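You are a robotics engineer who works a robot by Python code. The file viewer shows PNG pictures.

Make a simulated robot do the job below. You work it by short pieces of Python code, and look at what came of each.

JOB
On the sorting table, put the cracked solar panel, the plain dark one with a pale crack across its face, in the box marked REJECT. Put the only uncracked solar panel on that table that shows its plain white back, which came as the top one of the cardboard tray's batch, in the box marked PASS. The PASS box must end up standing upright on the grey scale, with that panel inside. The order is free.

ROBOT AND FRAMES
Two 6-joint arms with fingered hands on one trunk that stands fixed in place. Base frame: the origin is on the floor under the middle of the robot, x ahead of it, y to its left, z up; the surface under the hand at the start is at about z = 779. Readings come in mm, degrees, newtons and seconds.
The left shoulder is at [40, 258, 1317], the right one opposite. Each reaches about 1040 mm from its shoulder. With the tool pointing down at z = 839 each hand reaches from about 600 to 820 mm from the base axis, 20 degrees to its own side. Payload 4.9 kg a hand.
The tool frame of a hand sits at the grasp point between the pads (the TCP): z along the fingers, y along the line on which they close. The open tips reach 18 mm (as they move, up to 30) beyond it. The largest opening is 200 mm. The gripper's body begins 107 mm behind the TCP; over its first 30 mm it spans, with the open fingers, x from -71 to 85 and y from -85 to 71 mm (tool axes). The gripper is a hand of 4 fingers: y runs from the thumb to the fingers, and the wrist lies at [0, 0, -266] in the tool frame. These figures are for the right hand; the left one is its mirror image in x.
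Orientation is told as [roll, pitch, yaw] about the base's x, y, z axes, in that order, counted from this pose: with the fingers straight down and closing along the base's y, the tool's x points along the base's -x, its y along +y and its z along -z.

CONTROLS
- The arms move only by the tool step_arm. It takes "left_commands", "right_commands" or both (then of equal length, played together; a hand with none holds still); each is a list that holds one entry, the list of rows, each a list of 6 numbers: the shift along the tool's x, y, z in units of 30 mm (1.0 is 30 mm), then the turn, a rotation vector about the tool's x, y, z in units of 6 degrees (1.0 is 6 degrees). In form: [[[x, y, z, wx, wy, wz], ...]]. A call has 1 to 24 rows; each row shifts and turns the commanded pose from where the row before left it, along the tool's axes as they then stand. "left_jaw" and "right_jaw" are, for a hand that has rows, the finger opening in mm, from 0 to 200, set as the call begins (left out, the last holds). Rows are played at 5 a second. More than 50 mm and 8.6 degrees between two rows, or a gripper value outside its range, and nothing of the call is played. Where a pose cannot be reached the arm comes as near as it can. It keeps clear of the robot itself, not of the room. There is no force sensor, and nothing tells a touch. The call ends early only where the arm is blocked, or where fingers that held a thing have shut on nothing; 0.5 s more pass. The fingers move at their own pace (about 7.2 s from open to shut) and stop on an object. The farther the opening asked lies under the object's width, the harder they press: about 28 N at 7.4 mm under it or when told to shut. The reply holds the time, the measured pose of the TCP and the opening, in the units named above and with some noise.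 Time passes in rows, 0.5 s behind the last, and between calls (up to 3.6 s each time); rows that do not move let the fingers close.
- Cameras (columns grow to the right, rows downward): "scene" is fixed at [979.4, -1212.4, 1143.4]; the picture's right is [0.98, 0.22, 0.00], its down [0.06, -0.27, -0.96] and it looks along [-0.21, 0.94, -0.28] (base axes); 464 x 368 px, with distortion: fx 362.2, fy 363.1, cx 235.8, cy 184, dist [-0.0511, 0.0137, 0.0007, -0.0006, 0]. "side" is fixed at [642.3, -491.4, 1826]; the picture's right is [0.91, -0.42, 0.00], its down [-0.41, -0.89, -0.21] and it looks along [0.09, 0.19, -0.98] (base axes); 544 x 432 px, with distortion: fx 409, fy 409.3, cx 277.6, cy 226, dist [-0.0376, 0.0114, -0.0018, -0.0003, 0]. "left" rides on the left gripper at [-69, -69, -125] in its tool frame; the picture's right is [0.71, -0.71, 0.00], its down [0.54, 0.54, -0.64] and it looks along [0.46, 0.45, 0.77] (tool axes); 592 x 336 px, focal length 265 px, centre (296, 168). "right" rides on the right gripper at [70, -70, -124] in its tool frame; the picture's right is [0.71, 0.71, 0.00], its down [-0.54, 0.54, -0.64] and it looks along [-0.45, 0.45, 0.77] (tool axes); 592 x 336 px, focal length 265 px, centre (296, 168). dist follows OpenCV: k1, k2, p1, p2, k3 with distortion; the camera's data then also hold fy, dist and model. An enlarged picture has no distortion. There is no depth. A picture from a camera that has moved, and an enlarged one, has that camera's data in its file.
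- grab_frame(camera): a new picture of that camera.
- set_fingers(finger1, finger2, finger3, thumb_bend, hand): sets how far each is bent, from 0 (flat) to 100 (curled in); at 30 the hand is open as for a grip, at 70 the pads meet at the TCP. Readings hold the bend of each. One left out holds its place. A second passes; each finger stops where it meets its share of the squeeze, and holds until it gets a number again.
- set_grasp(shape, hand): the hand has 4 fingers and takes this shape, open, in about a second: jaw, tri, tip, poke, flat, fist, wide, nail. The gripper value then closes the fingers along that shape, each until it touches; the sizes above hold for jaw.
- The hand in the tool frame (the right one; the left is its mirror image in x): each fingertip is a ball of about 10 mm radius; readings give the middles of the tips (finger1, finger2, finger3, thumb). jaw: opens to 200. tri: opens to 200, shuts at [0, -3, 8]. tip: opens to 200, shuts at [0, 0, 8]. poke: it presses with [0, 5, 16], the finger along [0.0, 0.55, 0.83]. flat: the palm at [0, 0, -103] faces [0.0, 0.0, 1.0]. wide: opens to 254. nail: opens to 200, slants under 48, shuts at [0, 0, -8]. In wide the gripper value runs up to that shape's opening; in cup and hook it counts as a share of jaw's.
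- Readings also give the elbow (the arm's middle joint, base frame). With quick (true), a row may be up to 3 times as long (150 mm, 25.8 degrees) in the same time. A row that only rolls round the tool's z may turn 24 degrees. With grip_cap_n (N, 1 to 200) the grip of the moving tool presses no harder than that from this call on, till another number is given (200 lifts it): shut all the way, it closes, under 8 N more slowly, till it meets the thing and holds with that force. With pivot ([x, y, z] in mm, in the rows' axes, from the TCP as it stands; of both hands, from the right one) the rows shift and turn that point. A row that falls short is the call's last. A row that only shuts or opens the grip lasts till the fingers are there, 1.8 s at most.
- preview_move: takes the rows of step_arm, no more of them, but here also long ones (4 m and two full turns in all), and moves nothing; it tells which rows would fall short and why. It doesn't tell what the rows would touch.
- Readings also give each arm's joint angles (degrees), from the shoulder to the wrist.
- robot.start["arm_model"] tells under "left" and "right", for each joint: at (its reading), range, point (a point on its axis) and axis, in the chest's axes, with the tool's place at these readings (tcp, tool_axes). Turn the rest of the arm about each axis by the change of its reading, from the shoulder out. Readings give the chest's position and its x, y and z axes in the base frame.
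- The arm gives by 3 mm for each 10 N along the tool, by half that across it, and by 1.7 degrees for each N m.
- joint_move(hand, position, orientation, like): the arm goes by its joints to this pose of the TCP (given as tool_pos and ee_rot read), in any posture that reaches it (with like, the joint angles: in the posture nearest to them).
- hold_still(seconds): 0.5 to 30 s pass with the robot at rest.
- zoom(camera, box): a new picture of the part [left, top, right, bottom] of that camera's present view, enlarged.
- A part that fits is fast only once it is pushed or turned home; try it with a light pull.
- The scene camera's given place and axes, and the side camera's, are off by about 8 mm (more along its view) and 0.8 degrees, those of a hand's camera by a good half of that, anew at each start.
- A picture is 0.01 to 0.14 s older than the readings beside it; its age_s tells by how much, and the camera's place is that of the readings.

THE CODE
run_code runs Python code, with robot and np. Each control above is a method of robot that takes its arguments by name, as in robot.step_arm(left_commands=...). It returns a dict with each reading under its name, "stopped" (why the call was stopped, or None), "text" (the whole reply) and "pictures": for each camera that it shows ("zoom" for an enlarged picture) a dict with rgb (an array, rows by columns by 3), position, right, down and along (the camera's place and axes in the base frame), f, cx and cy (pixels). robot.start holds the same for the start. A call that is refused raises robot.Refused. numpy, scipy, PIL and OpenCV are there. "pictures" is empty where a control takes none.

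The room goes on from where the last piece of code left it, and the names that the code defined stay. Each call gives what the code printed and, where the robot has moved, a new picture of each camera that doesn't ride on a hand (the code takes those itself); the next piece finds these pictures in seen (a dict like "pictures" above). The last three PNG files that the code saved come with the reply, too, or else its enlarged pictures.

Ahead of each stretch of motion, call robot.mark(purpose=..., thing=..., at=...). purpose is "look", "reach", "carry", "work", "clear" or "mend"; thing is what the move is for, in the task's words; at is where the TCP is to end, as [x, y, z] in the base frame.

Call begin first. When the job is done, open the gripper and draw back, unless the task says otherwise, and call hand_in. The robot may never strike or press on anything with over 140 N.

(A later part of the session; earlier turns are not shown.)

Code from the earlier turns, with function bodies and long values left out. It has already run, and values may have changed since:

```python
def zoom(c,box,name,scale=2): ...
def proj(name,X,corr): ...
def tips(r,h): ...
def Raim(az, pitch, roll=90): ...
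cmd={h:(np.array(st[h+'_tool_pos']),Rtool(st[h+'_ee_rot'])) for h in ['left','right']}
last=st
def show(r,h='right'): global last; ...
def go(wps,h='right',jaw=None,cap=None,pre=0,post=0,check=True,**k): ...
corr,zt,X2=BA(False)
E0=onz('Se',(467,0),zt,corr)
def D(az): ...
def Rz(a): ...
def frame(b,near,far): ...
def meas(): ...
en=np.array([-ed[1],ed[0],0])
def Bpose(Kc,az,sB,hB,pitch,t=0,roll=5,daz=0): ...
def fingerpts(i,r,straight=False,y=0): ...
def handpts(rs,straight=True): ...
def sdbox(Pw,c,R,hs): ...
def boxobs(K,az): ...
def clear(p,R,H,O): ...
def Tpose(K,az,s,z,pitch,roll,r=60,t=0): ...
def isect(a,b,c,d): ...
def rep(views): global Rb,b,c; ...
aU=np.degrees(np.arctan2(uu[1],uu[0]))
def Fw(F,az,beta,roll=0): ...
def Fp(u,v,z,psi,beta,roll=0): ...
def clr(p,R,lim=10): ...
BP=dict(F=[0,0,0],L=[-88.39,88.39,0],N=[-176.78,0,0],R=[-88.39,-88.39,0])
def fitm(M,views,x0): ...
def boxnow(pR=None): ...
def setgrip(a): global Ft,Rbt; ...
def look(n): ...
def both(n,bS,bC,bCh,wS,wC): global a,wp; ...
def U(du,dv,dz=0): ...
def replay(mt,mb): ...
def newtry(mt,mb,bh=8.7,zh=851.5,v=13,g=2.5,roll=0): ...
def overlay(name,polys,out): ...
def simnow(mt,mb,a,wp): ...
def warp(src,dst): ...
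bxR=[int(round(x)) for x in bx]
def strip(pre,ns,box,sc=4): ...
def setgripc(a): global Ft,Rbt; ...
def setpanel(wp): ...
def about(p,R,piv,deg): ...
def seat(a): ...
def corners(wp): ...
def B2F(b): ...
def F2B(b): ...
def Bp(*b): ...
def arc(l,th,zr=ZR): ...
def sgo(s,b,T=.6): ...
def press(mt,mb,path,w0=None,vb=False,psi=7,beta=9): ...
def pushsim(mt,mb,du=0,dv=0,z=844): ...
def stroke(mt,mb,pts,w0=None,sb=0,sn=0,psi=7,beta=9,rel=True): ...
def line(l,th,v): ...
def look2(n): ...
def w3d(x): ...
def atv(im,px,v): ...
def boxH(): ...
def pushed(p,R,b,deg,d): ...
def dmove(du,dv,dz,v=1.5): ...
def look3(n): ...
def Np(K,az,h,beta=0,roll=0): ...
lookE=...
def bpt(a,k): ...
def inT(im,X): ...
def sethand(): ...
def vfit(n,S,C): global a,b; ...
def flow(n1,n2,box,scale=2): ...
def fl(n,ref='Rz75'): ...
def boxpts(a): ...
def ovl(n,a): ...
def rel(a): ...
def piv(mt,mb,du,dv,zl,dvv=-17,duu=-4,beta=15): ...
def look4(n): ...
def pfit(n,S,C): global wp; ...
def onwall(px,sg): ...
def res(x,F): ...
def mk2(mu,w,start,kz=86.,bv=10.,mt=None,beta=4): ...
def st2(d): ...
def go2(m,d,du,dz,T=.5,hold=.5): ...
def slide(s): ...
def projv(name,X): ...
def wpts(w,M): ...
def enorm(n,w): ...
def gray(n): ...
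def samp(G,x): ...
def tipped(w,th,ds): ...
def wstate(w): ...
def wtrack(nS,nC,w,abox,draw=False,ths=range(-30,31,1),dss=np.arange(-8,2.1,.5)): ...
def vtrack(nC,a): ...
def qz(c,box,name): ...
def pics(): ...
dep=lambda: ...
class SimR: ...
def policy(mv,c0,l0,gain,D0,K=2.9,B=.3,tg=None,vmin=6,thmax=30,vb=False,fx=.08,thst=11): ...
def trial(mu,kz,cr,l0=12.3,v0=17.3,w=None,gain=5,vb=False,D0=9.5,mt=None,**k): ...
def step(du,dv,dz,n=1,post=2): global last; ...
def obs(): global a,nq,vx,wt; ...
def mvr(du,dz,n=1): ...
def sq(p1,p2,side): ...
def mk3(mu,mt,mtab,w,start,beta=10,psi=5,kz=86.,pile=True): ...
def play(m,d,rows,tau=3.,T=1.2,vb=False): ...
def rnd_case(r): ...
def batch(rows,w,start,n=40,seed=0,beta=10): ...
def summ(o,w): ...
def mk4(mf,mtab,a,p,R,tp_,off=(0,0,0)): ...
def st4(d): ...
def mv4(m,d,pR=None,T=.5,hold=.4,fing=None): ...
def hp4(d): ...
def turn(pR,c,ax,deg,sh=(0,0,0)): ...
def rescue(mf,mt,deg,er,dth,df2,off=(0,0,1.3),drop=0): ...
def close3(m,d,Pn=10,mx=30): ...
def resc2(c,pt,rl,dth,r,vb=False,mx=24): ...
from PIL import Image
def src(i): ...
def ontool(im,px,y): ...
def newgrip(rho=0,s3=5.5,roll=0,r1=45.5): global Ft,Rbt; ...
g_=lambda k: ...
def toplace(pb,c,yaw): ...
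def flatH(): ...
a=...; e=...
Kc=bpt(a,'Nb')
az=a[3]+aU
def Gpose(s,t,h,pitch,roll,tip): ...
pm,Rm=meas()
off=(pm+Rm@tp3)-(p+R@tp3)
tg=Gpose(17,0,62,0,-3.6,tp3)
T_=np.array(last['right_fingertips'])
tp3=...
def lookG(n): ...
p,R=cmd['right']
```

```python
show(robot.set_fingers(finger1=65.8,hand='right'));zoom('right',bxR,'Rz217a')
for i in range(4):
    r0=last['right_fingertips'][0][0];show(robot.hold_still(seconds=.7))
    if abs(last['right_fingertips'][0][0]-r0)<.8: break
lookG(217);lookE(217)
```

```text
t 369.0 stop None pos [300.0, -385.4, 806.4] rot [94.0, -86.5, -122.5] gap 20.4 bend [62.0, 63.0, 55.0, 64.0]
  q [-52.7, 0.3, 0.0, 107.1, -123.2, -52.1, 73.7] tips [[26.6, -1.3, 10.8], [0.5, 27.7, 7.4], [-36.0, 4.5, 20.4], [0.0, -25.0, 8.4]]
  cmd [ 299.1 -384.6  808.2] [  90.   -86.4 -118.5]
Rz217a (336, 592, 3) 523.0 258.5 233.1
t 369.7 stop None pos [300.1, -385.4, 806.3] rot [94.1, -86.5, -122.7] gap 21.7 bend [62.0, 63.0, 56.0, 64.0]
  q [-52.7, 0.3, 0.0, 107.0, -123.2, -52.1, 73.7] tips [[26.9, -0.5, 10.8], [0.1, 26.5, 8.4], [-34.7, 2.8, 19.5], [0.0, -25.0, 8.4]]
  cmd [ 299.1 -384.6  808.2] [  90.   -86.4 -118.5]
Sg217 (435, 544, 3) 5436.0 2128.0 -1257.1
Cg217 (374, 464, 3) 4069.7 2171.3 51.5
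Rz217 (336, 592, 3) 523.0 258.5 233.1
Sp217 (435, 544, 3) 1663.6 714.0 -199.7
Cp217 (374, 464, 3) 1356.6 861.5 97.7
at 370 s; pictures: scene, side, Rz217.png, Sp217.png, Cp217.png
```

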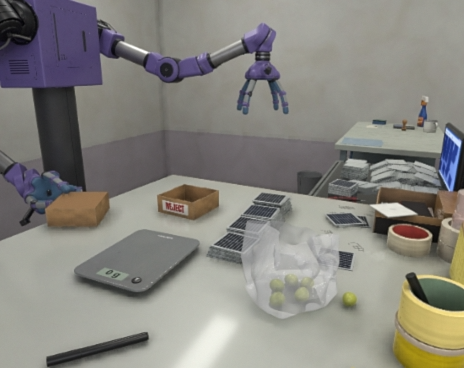

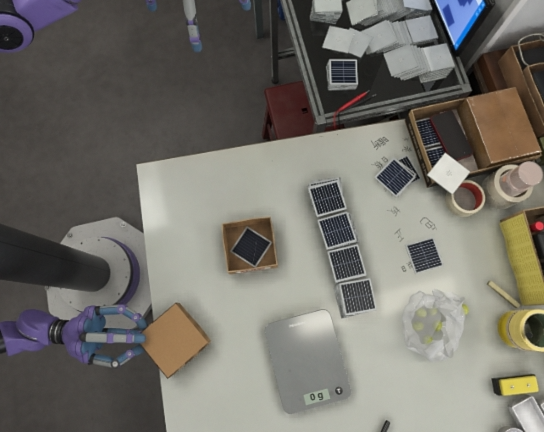

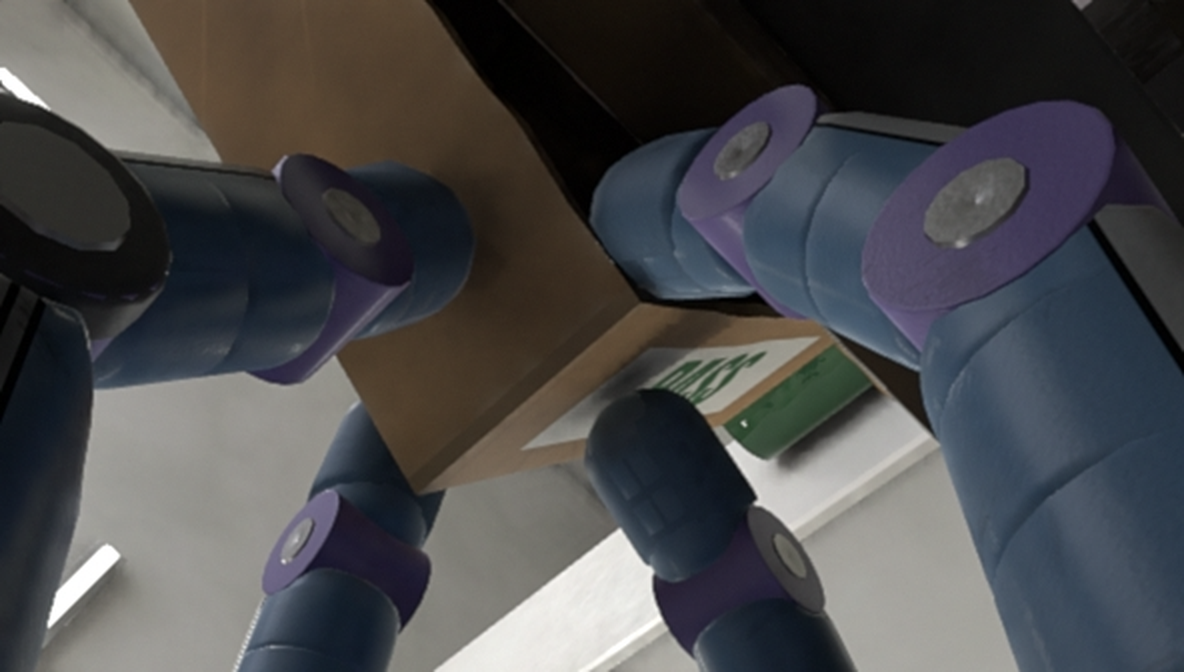

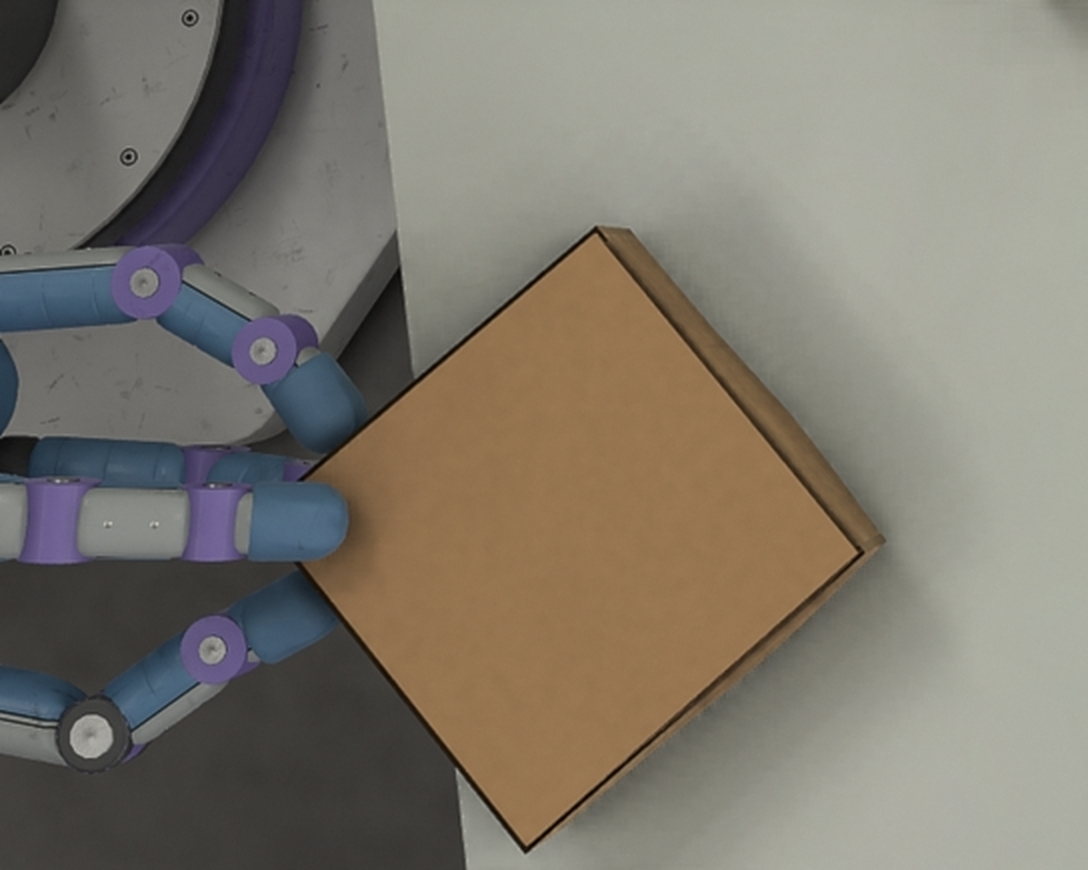

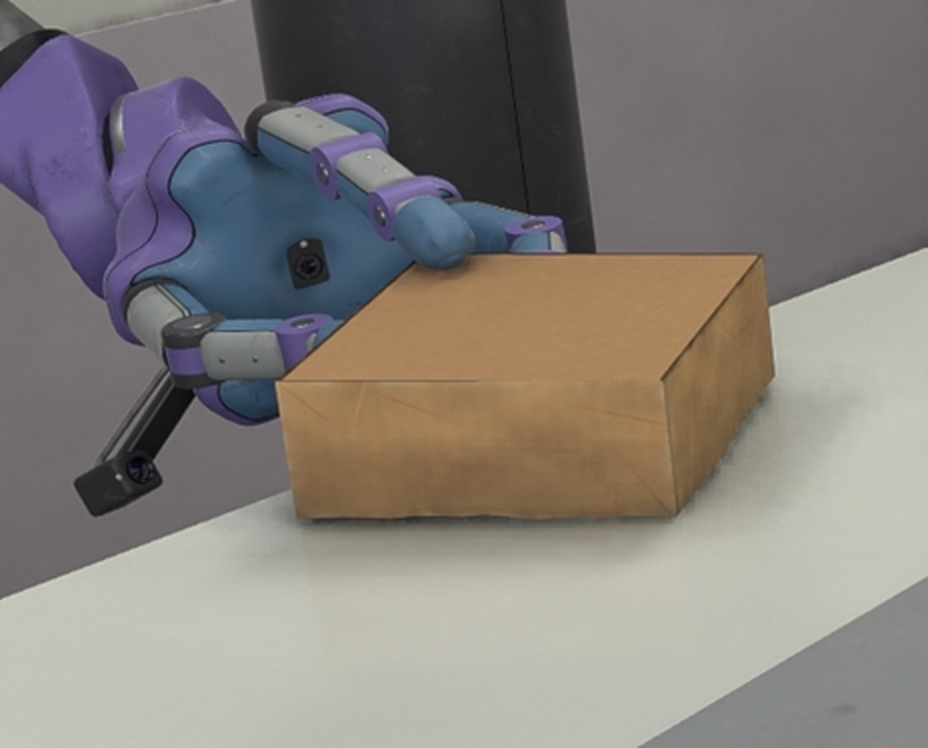

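```python
a,e=fitm(BP,{'Sp217':dict(F=(863,552),L=(597,227),R=(525,853),Fb=(886,541),Lb=(629,229)),'Cp217':dict(F=(663,379),L=(763,254),R=(275,381),Fb=(677,516),Rb=(296,518),Lb=(775,375))},a);print(a,e);seat(a);rel(a)
print({k:bpt(a,k) for k in ('Nb','Fb','Lb','Rb')})
for n in ('Rz217','Sg217'): ovl(n,a)
M_=Image.new('RGB',(1800,640))
for i,n in enumerate(['Rz217a','Rz217']): M_.paste(Image.open(n+'.png').crop((230,20,1130,660)),(900*i,0))
M_.save('seq.png')
```

```text
[-644.3 -257.8  828.1  -16.9    2.1    0.5] 1.8
[array([ 11.7,   0.8, -54.7]), array([  8.2,  26.4, -26.7]), array([17.9,  0.9,  7.3]), array([  8.2, -25. , -29.3])] side gaps [np.float64(2.863301402658033), np.float64(1.873460919198319)]
N,Nb in tool [array([-28.2,   1.5,   1.4]), array([21.7, -1.1, -0.7])] yaw,-rho,roll [-0.   2.4 -3. ]
{'Nb': array([ 299.7, -384.9,  784.6]), 'Fb': array([ 454.9, -469.2,  778.1]), 'Lb': array([ 419.5, -349.4,  782.1]), 'Rb': array([ 335.1, -504.7,  780.6])}
at 370 s; pictures: Rz217o.png, Sg217o.png, seq.png
```

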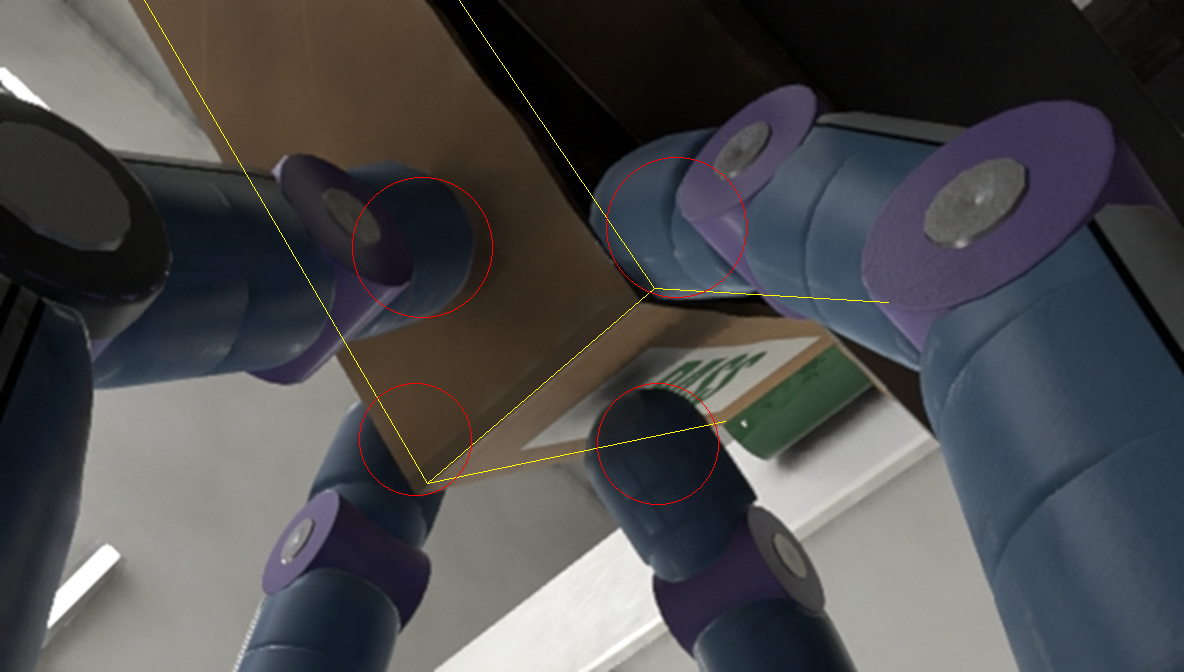

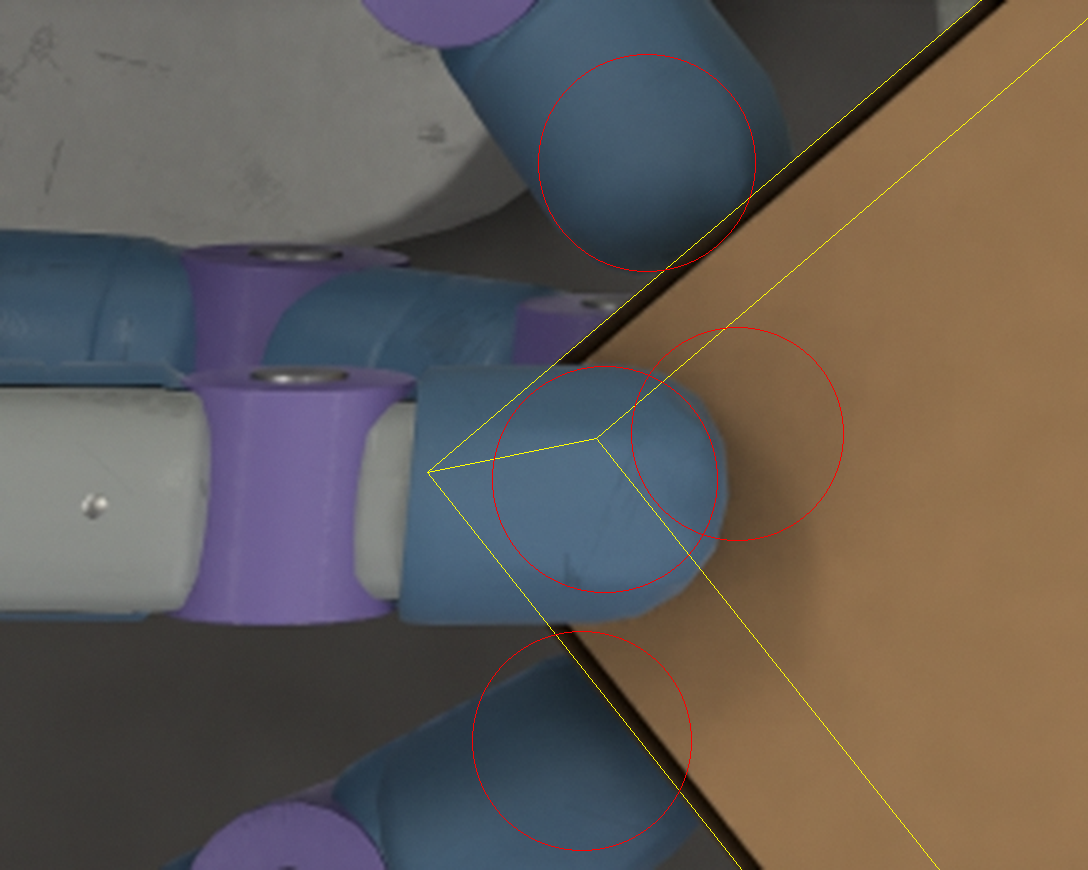

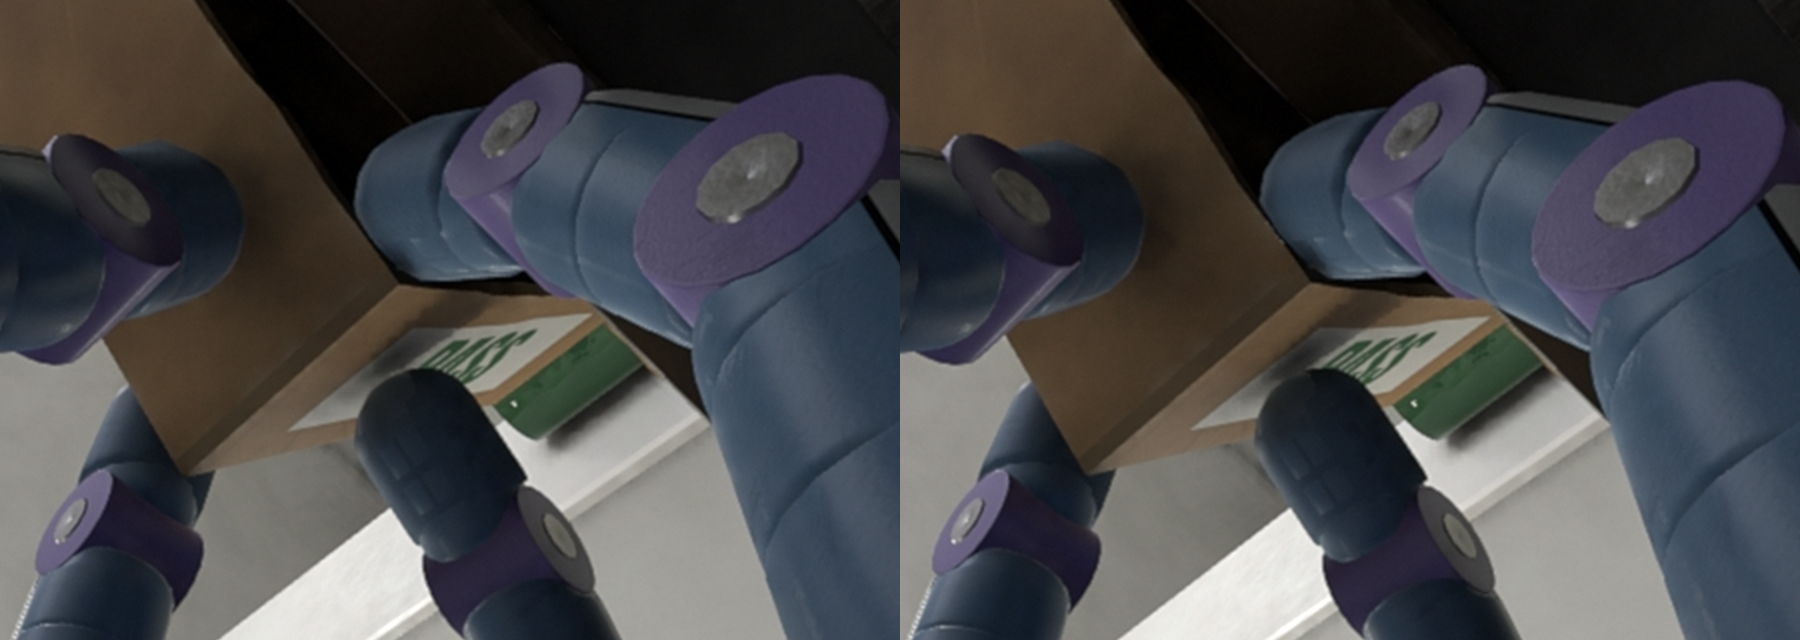

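```python
show(robot.set_fingers(finger1=66.6,hand='right'));show(robot.hold_still(seconds=.8))
lookG(218);lookE(218)
```

```text
t 370.5 stop None pos [300.0, -385.4, 806.5] rot [97.2, -86.5, -125.6] gap 19.6 bend [63.0, 63.0, 55.0, 64.0]
  q [-52.7, 0.3, 0.0, 106.9, -123.3, -52.3, 73.9] tips [[24.2, 0.0, 10.0], [0.1, 26.5, 8.4], [-37.4, 2.7, 19.5], [-0.5, -25.4, 9.3]]
  cmd [ 299.1 -384.6  808.2] [  90.   -86.4 -118.5]
t 371.3 stop None pos [300.0, -385.4, 806.5] rot [97.1, -86.6, -125.5] gap 19.9 bend [63.0, 63.0, 55.0, 64.0]
  q [-52.7, 0.2, 0.0, 106.9, -123.3, -52.3, 73.9] tips [[24.2, 0.0, 10.0], [0.1, 26.5, 8.4], [-37.4, 2.7, 19.5], [-0.5, -25.4, 9.3]]
  cmd [ 299.1 -384.6  808.2] [  90.   -86.4 -118.5]
Sg218 (435, 544, 3) 5436.0 2128.0 -1257.1
Cg218 (374, 464, 3) 4069.7 2171.3 51.5
Rz218 (336, 592, 3) 523.0 258.5 233.1
Sp218 (435, 544, 3) 1663.6 714.0 -199.7
Cp218 (374, 464, 3) 1356.6 861.5 97.7
at 371 s; pictures: scene, side, Rz218.png, Sp218.png, Cp218.png
```

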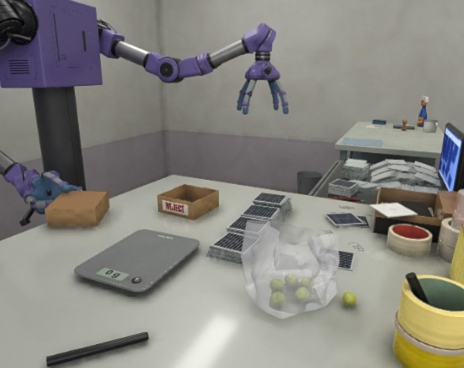

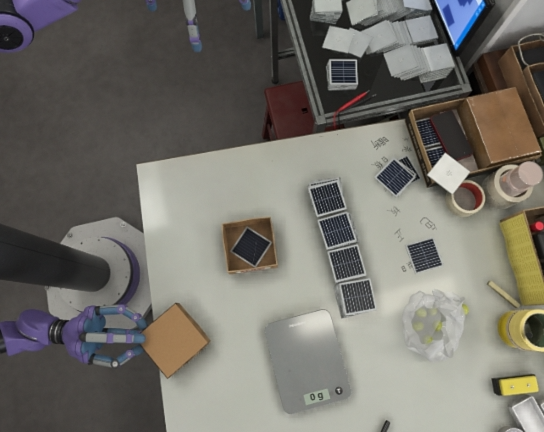

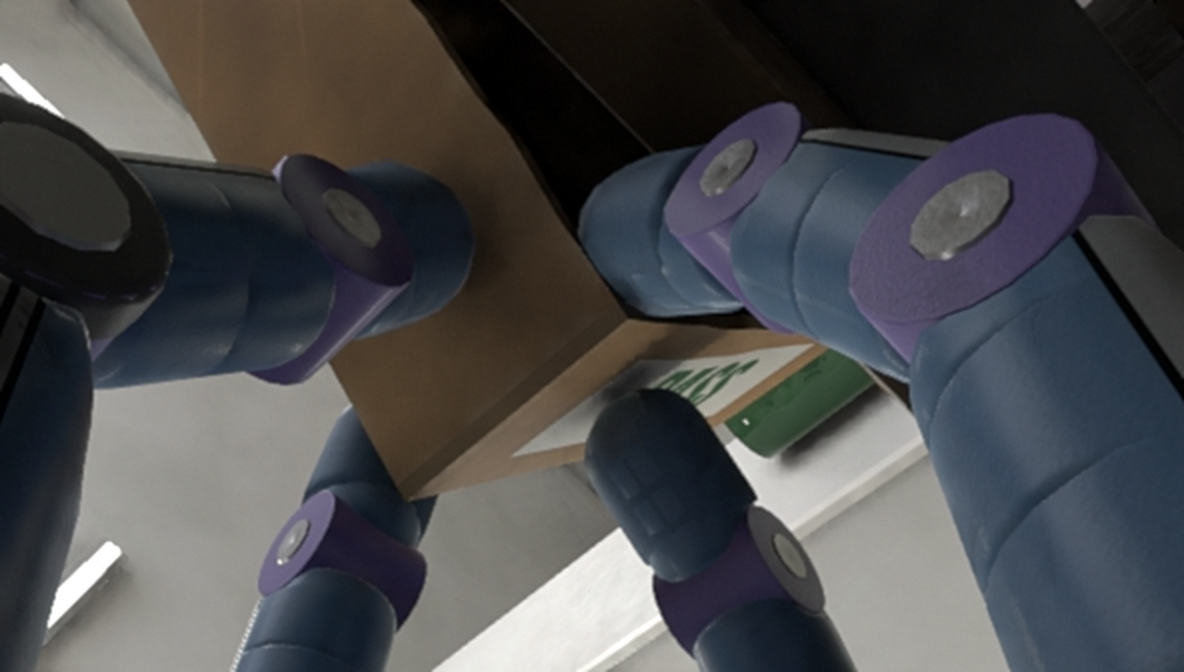

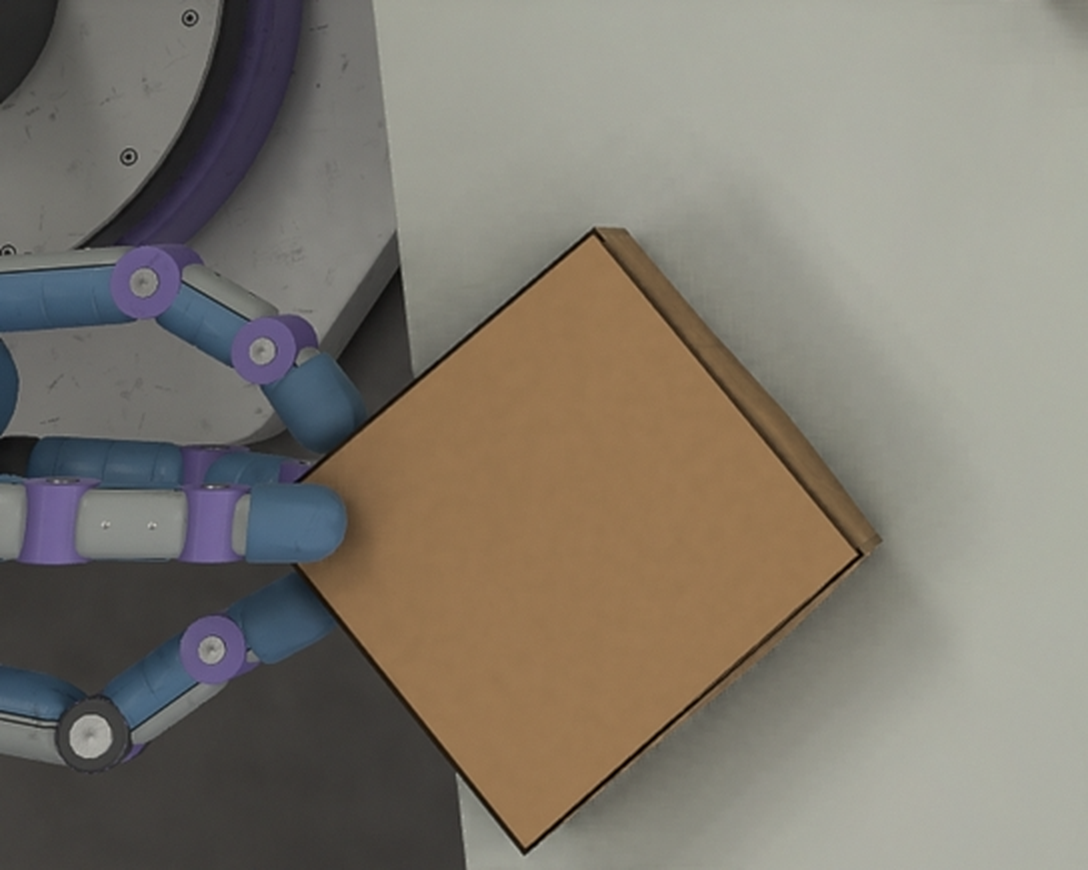

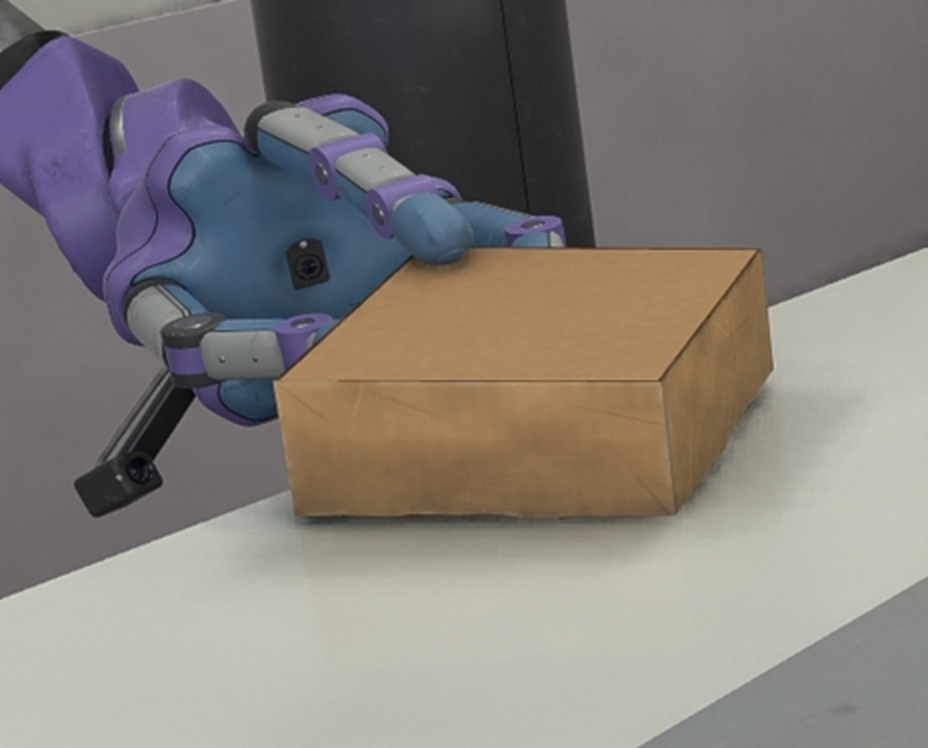

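```python
robot.mark(purpose="mend",thing="PASS box, lift it by the new pinch",at=[float(x) for x in cmd['right'][0]+[0,0,24]])
p,R=cmd['right'];go([(p+[0,0,24],R)],n=6)
lookG(219);lookE(219)
print('label',flow('Rz218','Rz219',(660,345,790,400)))
```

```text
t 373.0 stop None pos [300.3, -385.2, 830.2] rot [92.1, -86.6, -120.6] gap 17.7 bend [65.0, 63.0, 56.0, 64.0]
  q [-55.2, 0.2, 0.0, 111.9, -122.1, -50.0, 70.7] tips [[20.8, -0.1, 8.6], [-0.2, 28.2, 8.1], [-35.6, 2.2, 18.9], [-0.1, -25.0, 7.9]]
  cmd [ 299.1 -384.6  832.2] [  90.   -86.4 -118.5]
   ["right joints allow a turn about the tool's z of: [100.0, -240.0]"]
Sg219 (435, 544, 3) 5436.0 2128.0 -1257.1
Cg219 (374, 464, 3) 4069.7 2171.3 51.5
Rz219 (336, 592, 3) 523.0 258.5 233.1
Sp219 (435, 544, 3) 1663.6 714.0 -199.7
Cp219 (374, 464, 3) 1356.6 861.5 97.7
label (array([0.7, 1.7]), 0.782)
at 373 s; pictures: scene, side, Rz219.png, Sp219.png, Cp219.png
```

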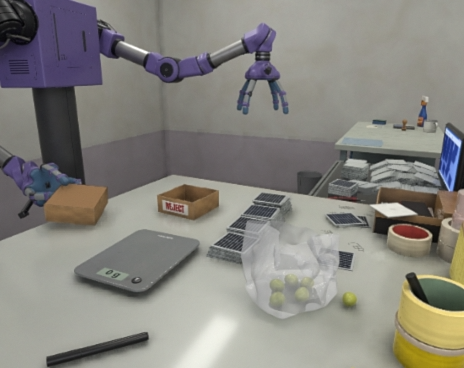

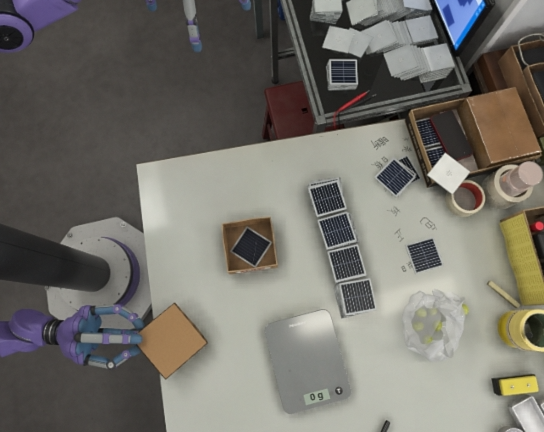

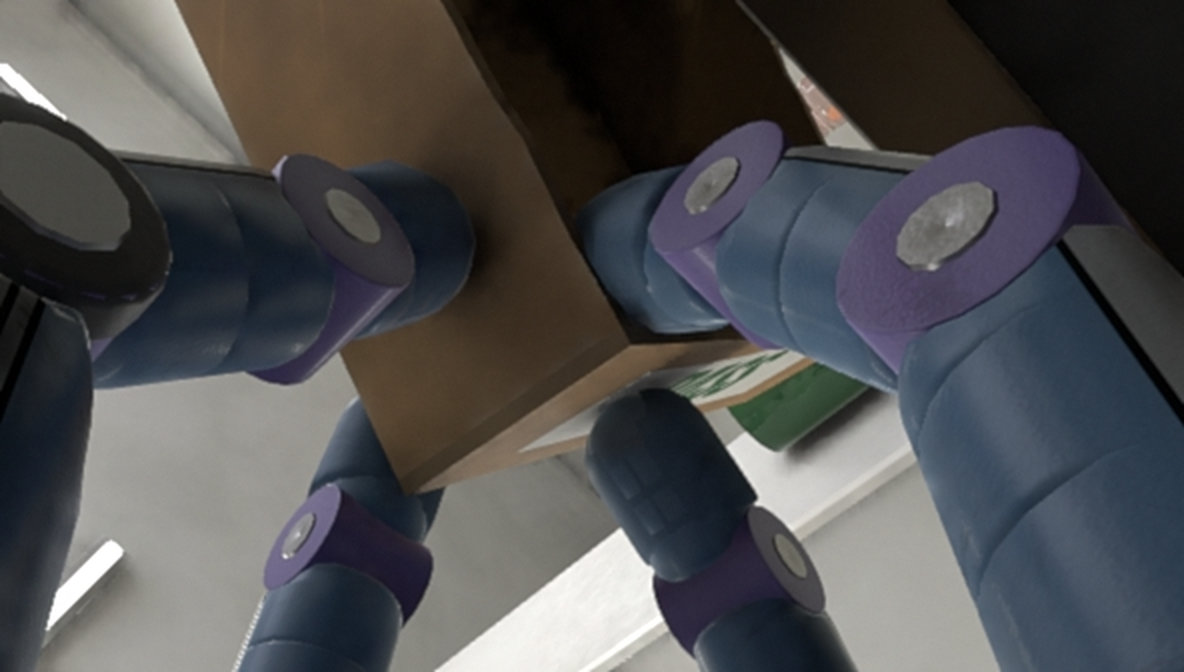

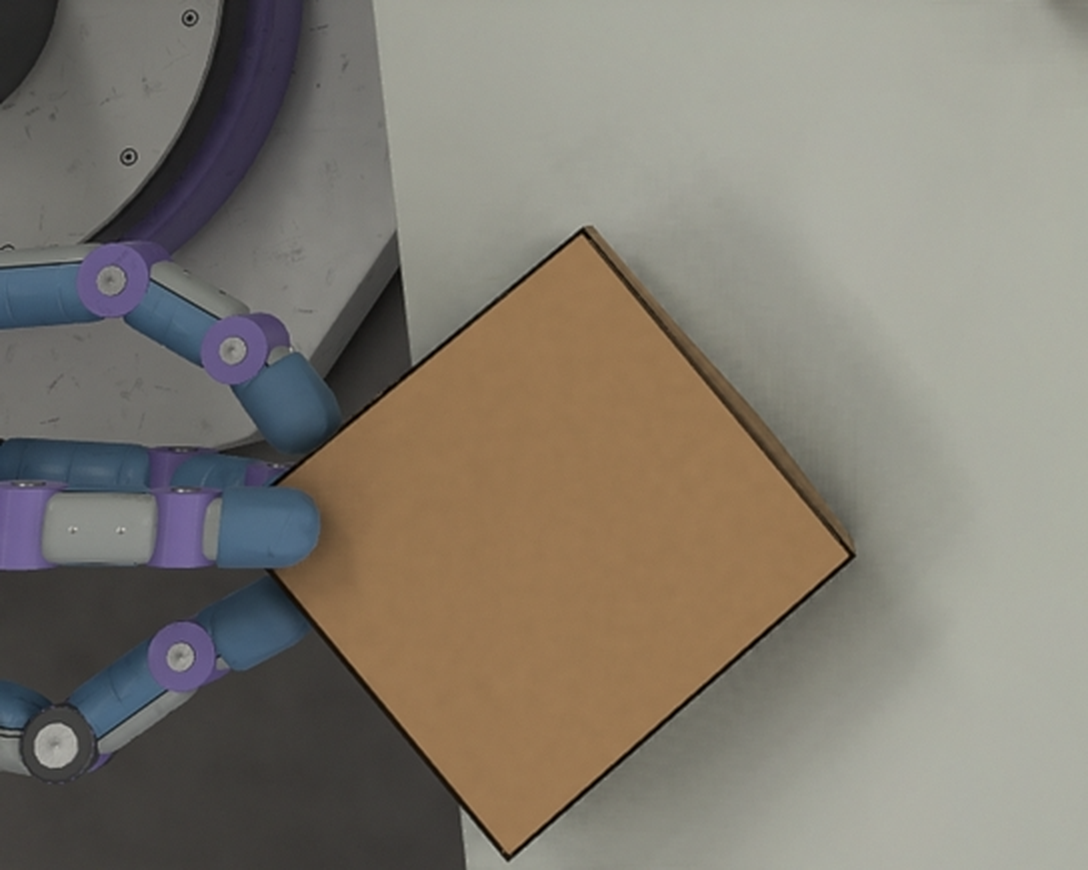

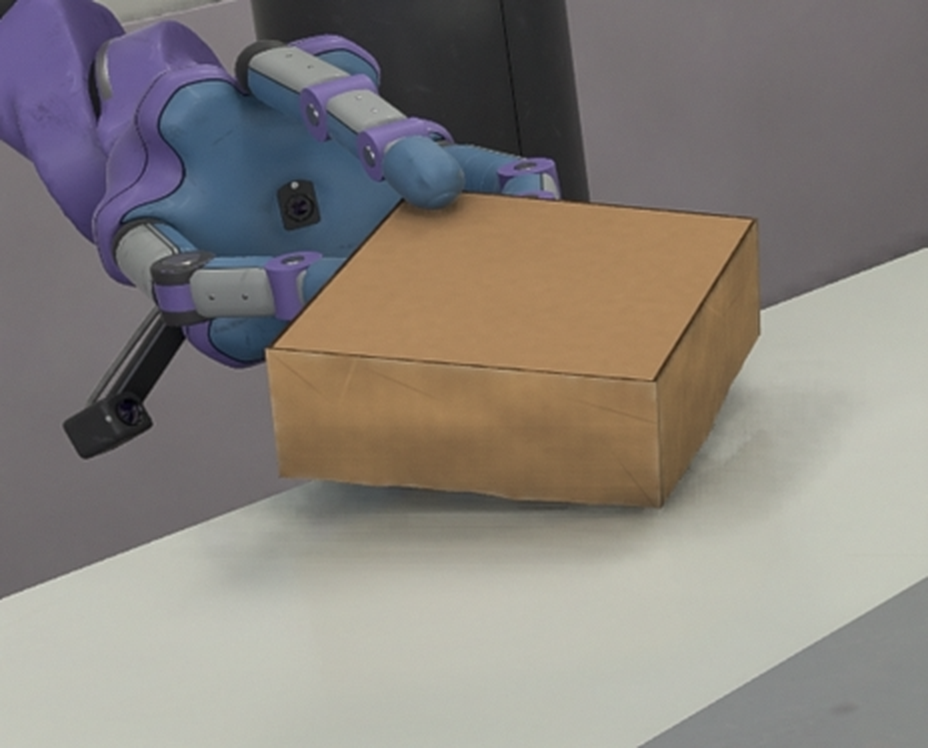

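```python
a,e=fitm(BP,{'Sp219':dict(F=(856,555),L=(582,228),R=(507,861),Lb=(593,226)),'Cp219':dict(F=(656,382),L=(757,218),R=(265,348),Fb=(662,508),Rb=(279,476),Lb=(761,334))},a);print(a,e);seat(a);rel(a)
print({k:bpt(a,k) for k in ('Nb','Fb','Lb','Rb')})
zoom('side',[100,312,156,357],'Sg219b',2);zoom('right',[215,85,355,165],'Rg219')
for n in ('Sg219b',): ovl(n,a)
```

```text
[-647.  -258.1  827.1  -17.1   11.     1.4] 1.7
[array([ 16.6,   0.8, -49.3]), array([ 11.6,  28.3, -27.9]), array([15.8,  1.2,  8.1]), array([ 12.2, -24.9, -29.8])] side gaps [np.float64(1.8058797083333875), np.float64(-1.068089787073653)]
N,Nb in tool [array([-30.8,   1. ,   1.9]), array([18.2, -0.6, -7.8])] yaw,-rho,roll [-0.9 11.1 -2. ]
{'Nb': array([ 293.7, -381.1,  811.9]), 'Fb': array([ 445.9, -464.5,  778.1]), 'Lb': array([ 412.6, -345.5,  797.2]), 'Rb': array([ 327. , -500.1,  792.9])}
Sg219b (435, 544, 3) 3861.4 1696.3 -816.7
Rg219 (336, 592, 3) 1113.1 342.2 348.6
at 373 s; pictures: Sg219b.png, Rg219.png, Sg219bo.png
```

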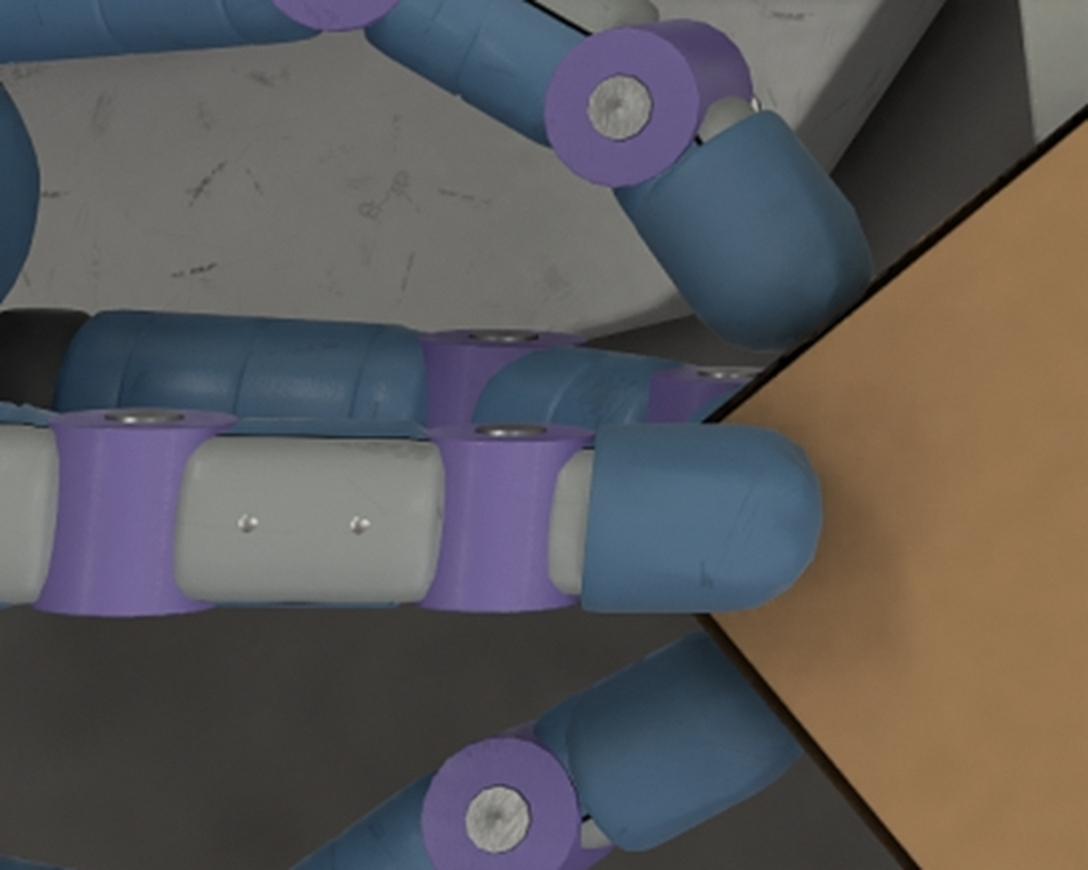

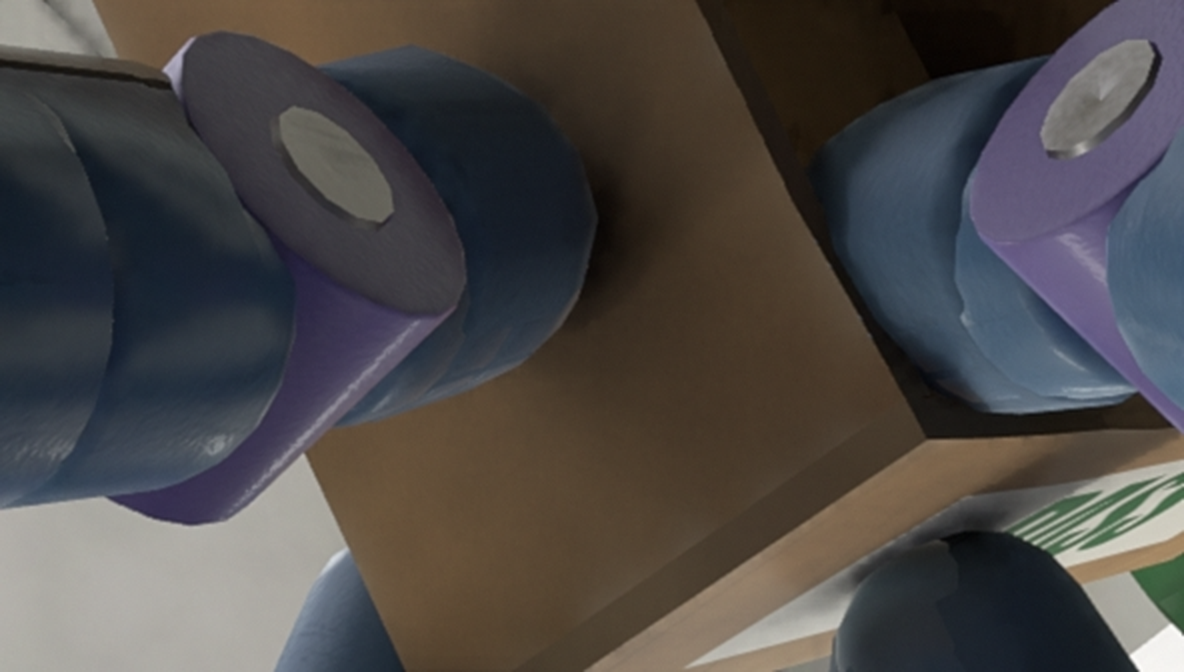

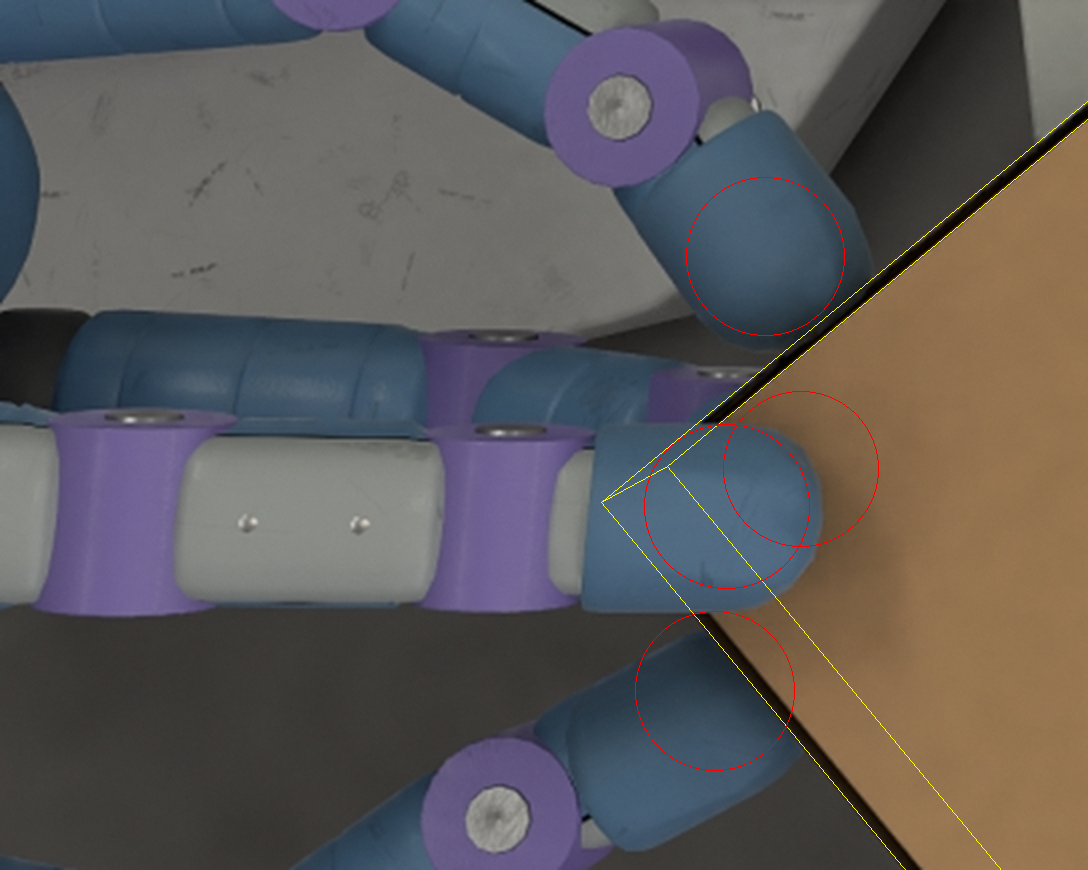

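```python
robot.mark(purpose="mend",thing="PASS box, seat its corner firmly between all four fingers",at=[float(x) for x in cmd['right'][0]+[0,0,-27]])
p,R=cmd['right'];go([(p+[0,0,-26],R)],n=5);zoom('right',bxR,'Rz220a')
show(robot.set_fingers(finger1=68.5,hand='right'))
lookG(220);lookE(220)
```

```text
t 374.5 stop None pos [299.2, -385.5, 807.1] rot [100.2, -86.4, -128.8] gap 19.1 bend [64.0, 62.0, 56.0, 65.0]
  q [-52.6, 0.1, 0.0, 106.7, -123.5, -52.6, 74.2] tips [[23.4, -0.3, 10.4], [0.4, 27.5, 8.9], [-34.2, 3.1, 18.0], [0.0, -24.4, 9.0]]
  cmd [ 299.1 -384.6  806.2] [  90.   -86.4 -118.5]
   ["right joints allow a turn about the tool's z of: [90.0, -240.0]"]
Rz220a (336, 592, 3) 523.0 258.5 233.1
t 375.4 stop None pos [299.3, -385.4, 806.7] rot [94.1, -86.6, -122.5] gap 18.1 bend [64.0, 63.0, 56.0, 64.0]
  q [-52.8, 0.2, 0.0, 107.0, -123.4, -52.1, 73.8] tips [[21.6, -0.4, 12.6], [0.4, 27.5, 8.9], [-35.4, 3.5, 19.4], [0.4, -24.0, 7.9]]
  cmd [ 299.1 -384.6  806.2] [  90.   -86.4 -118.5]
Sg220 (435, 544, 3) 5436.0 2128.0 -1257.1
Cg220 (374, 464, 3) 4069.7 2171.3 51.5
Rz220 (336, 592, 3) 523.0 258.5 233.1
Sp220 (435, 544, 3) 1663.6 714.0 -199.7
Cp220 (374, 464, 3) 1356.6 861.5 97.7
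at 375 s; pictures: scene, side, Rz220.png, Sp220.png, Cp220.png
```

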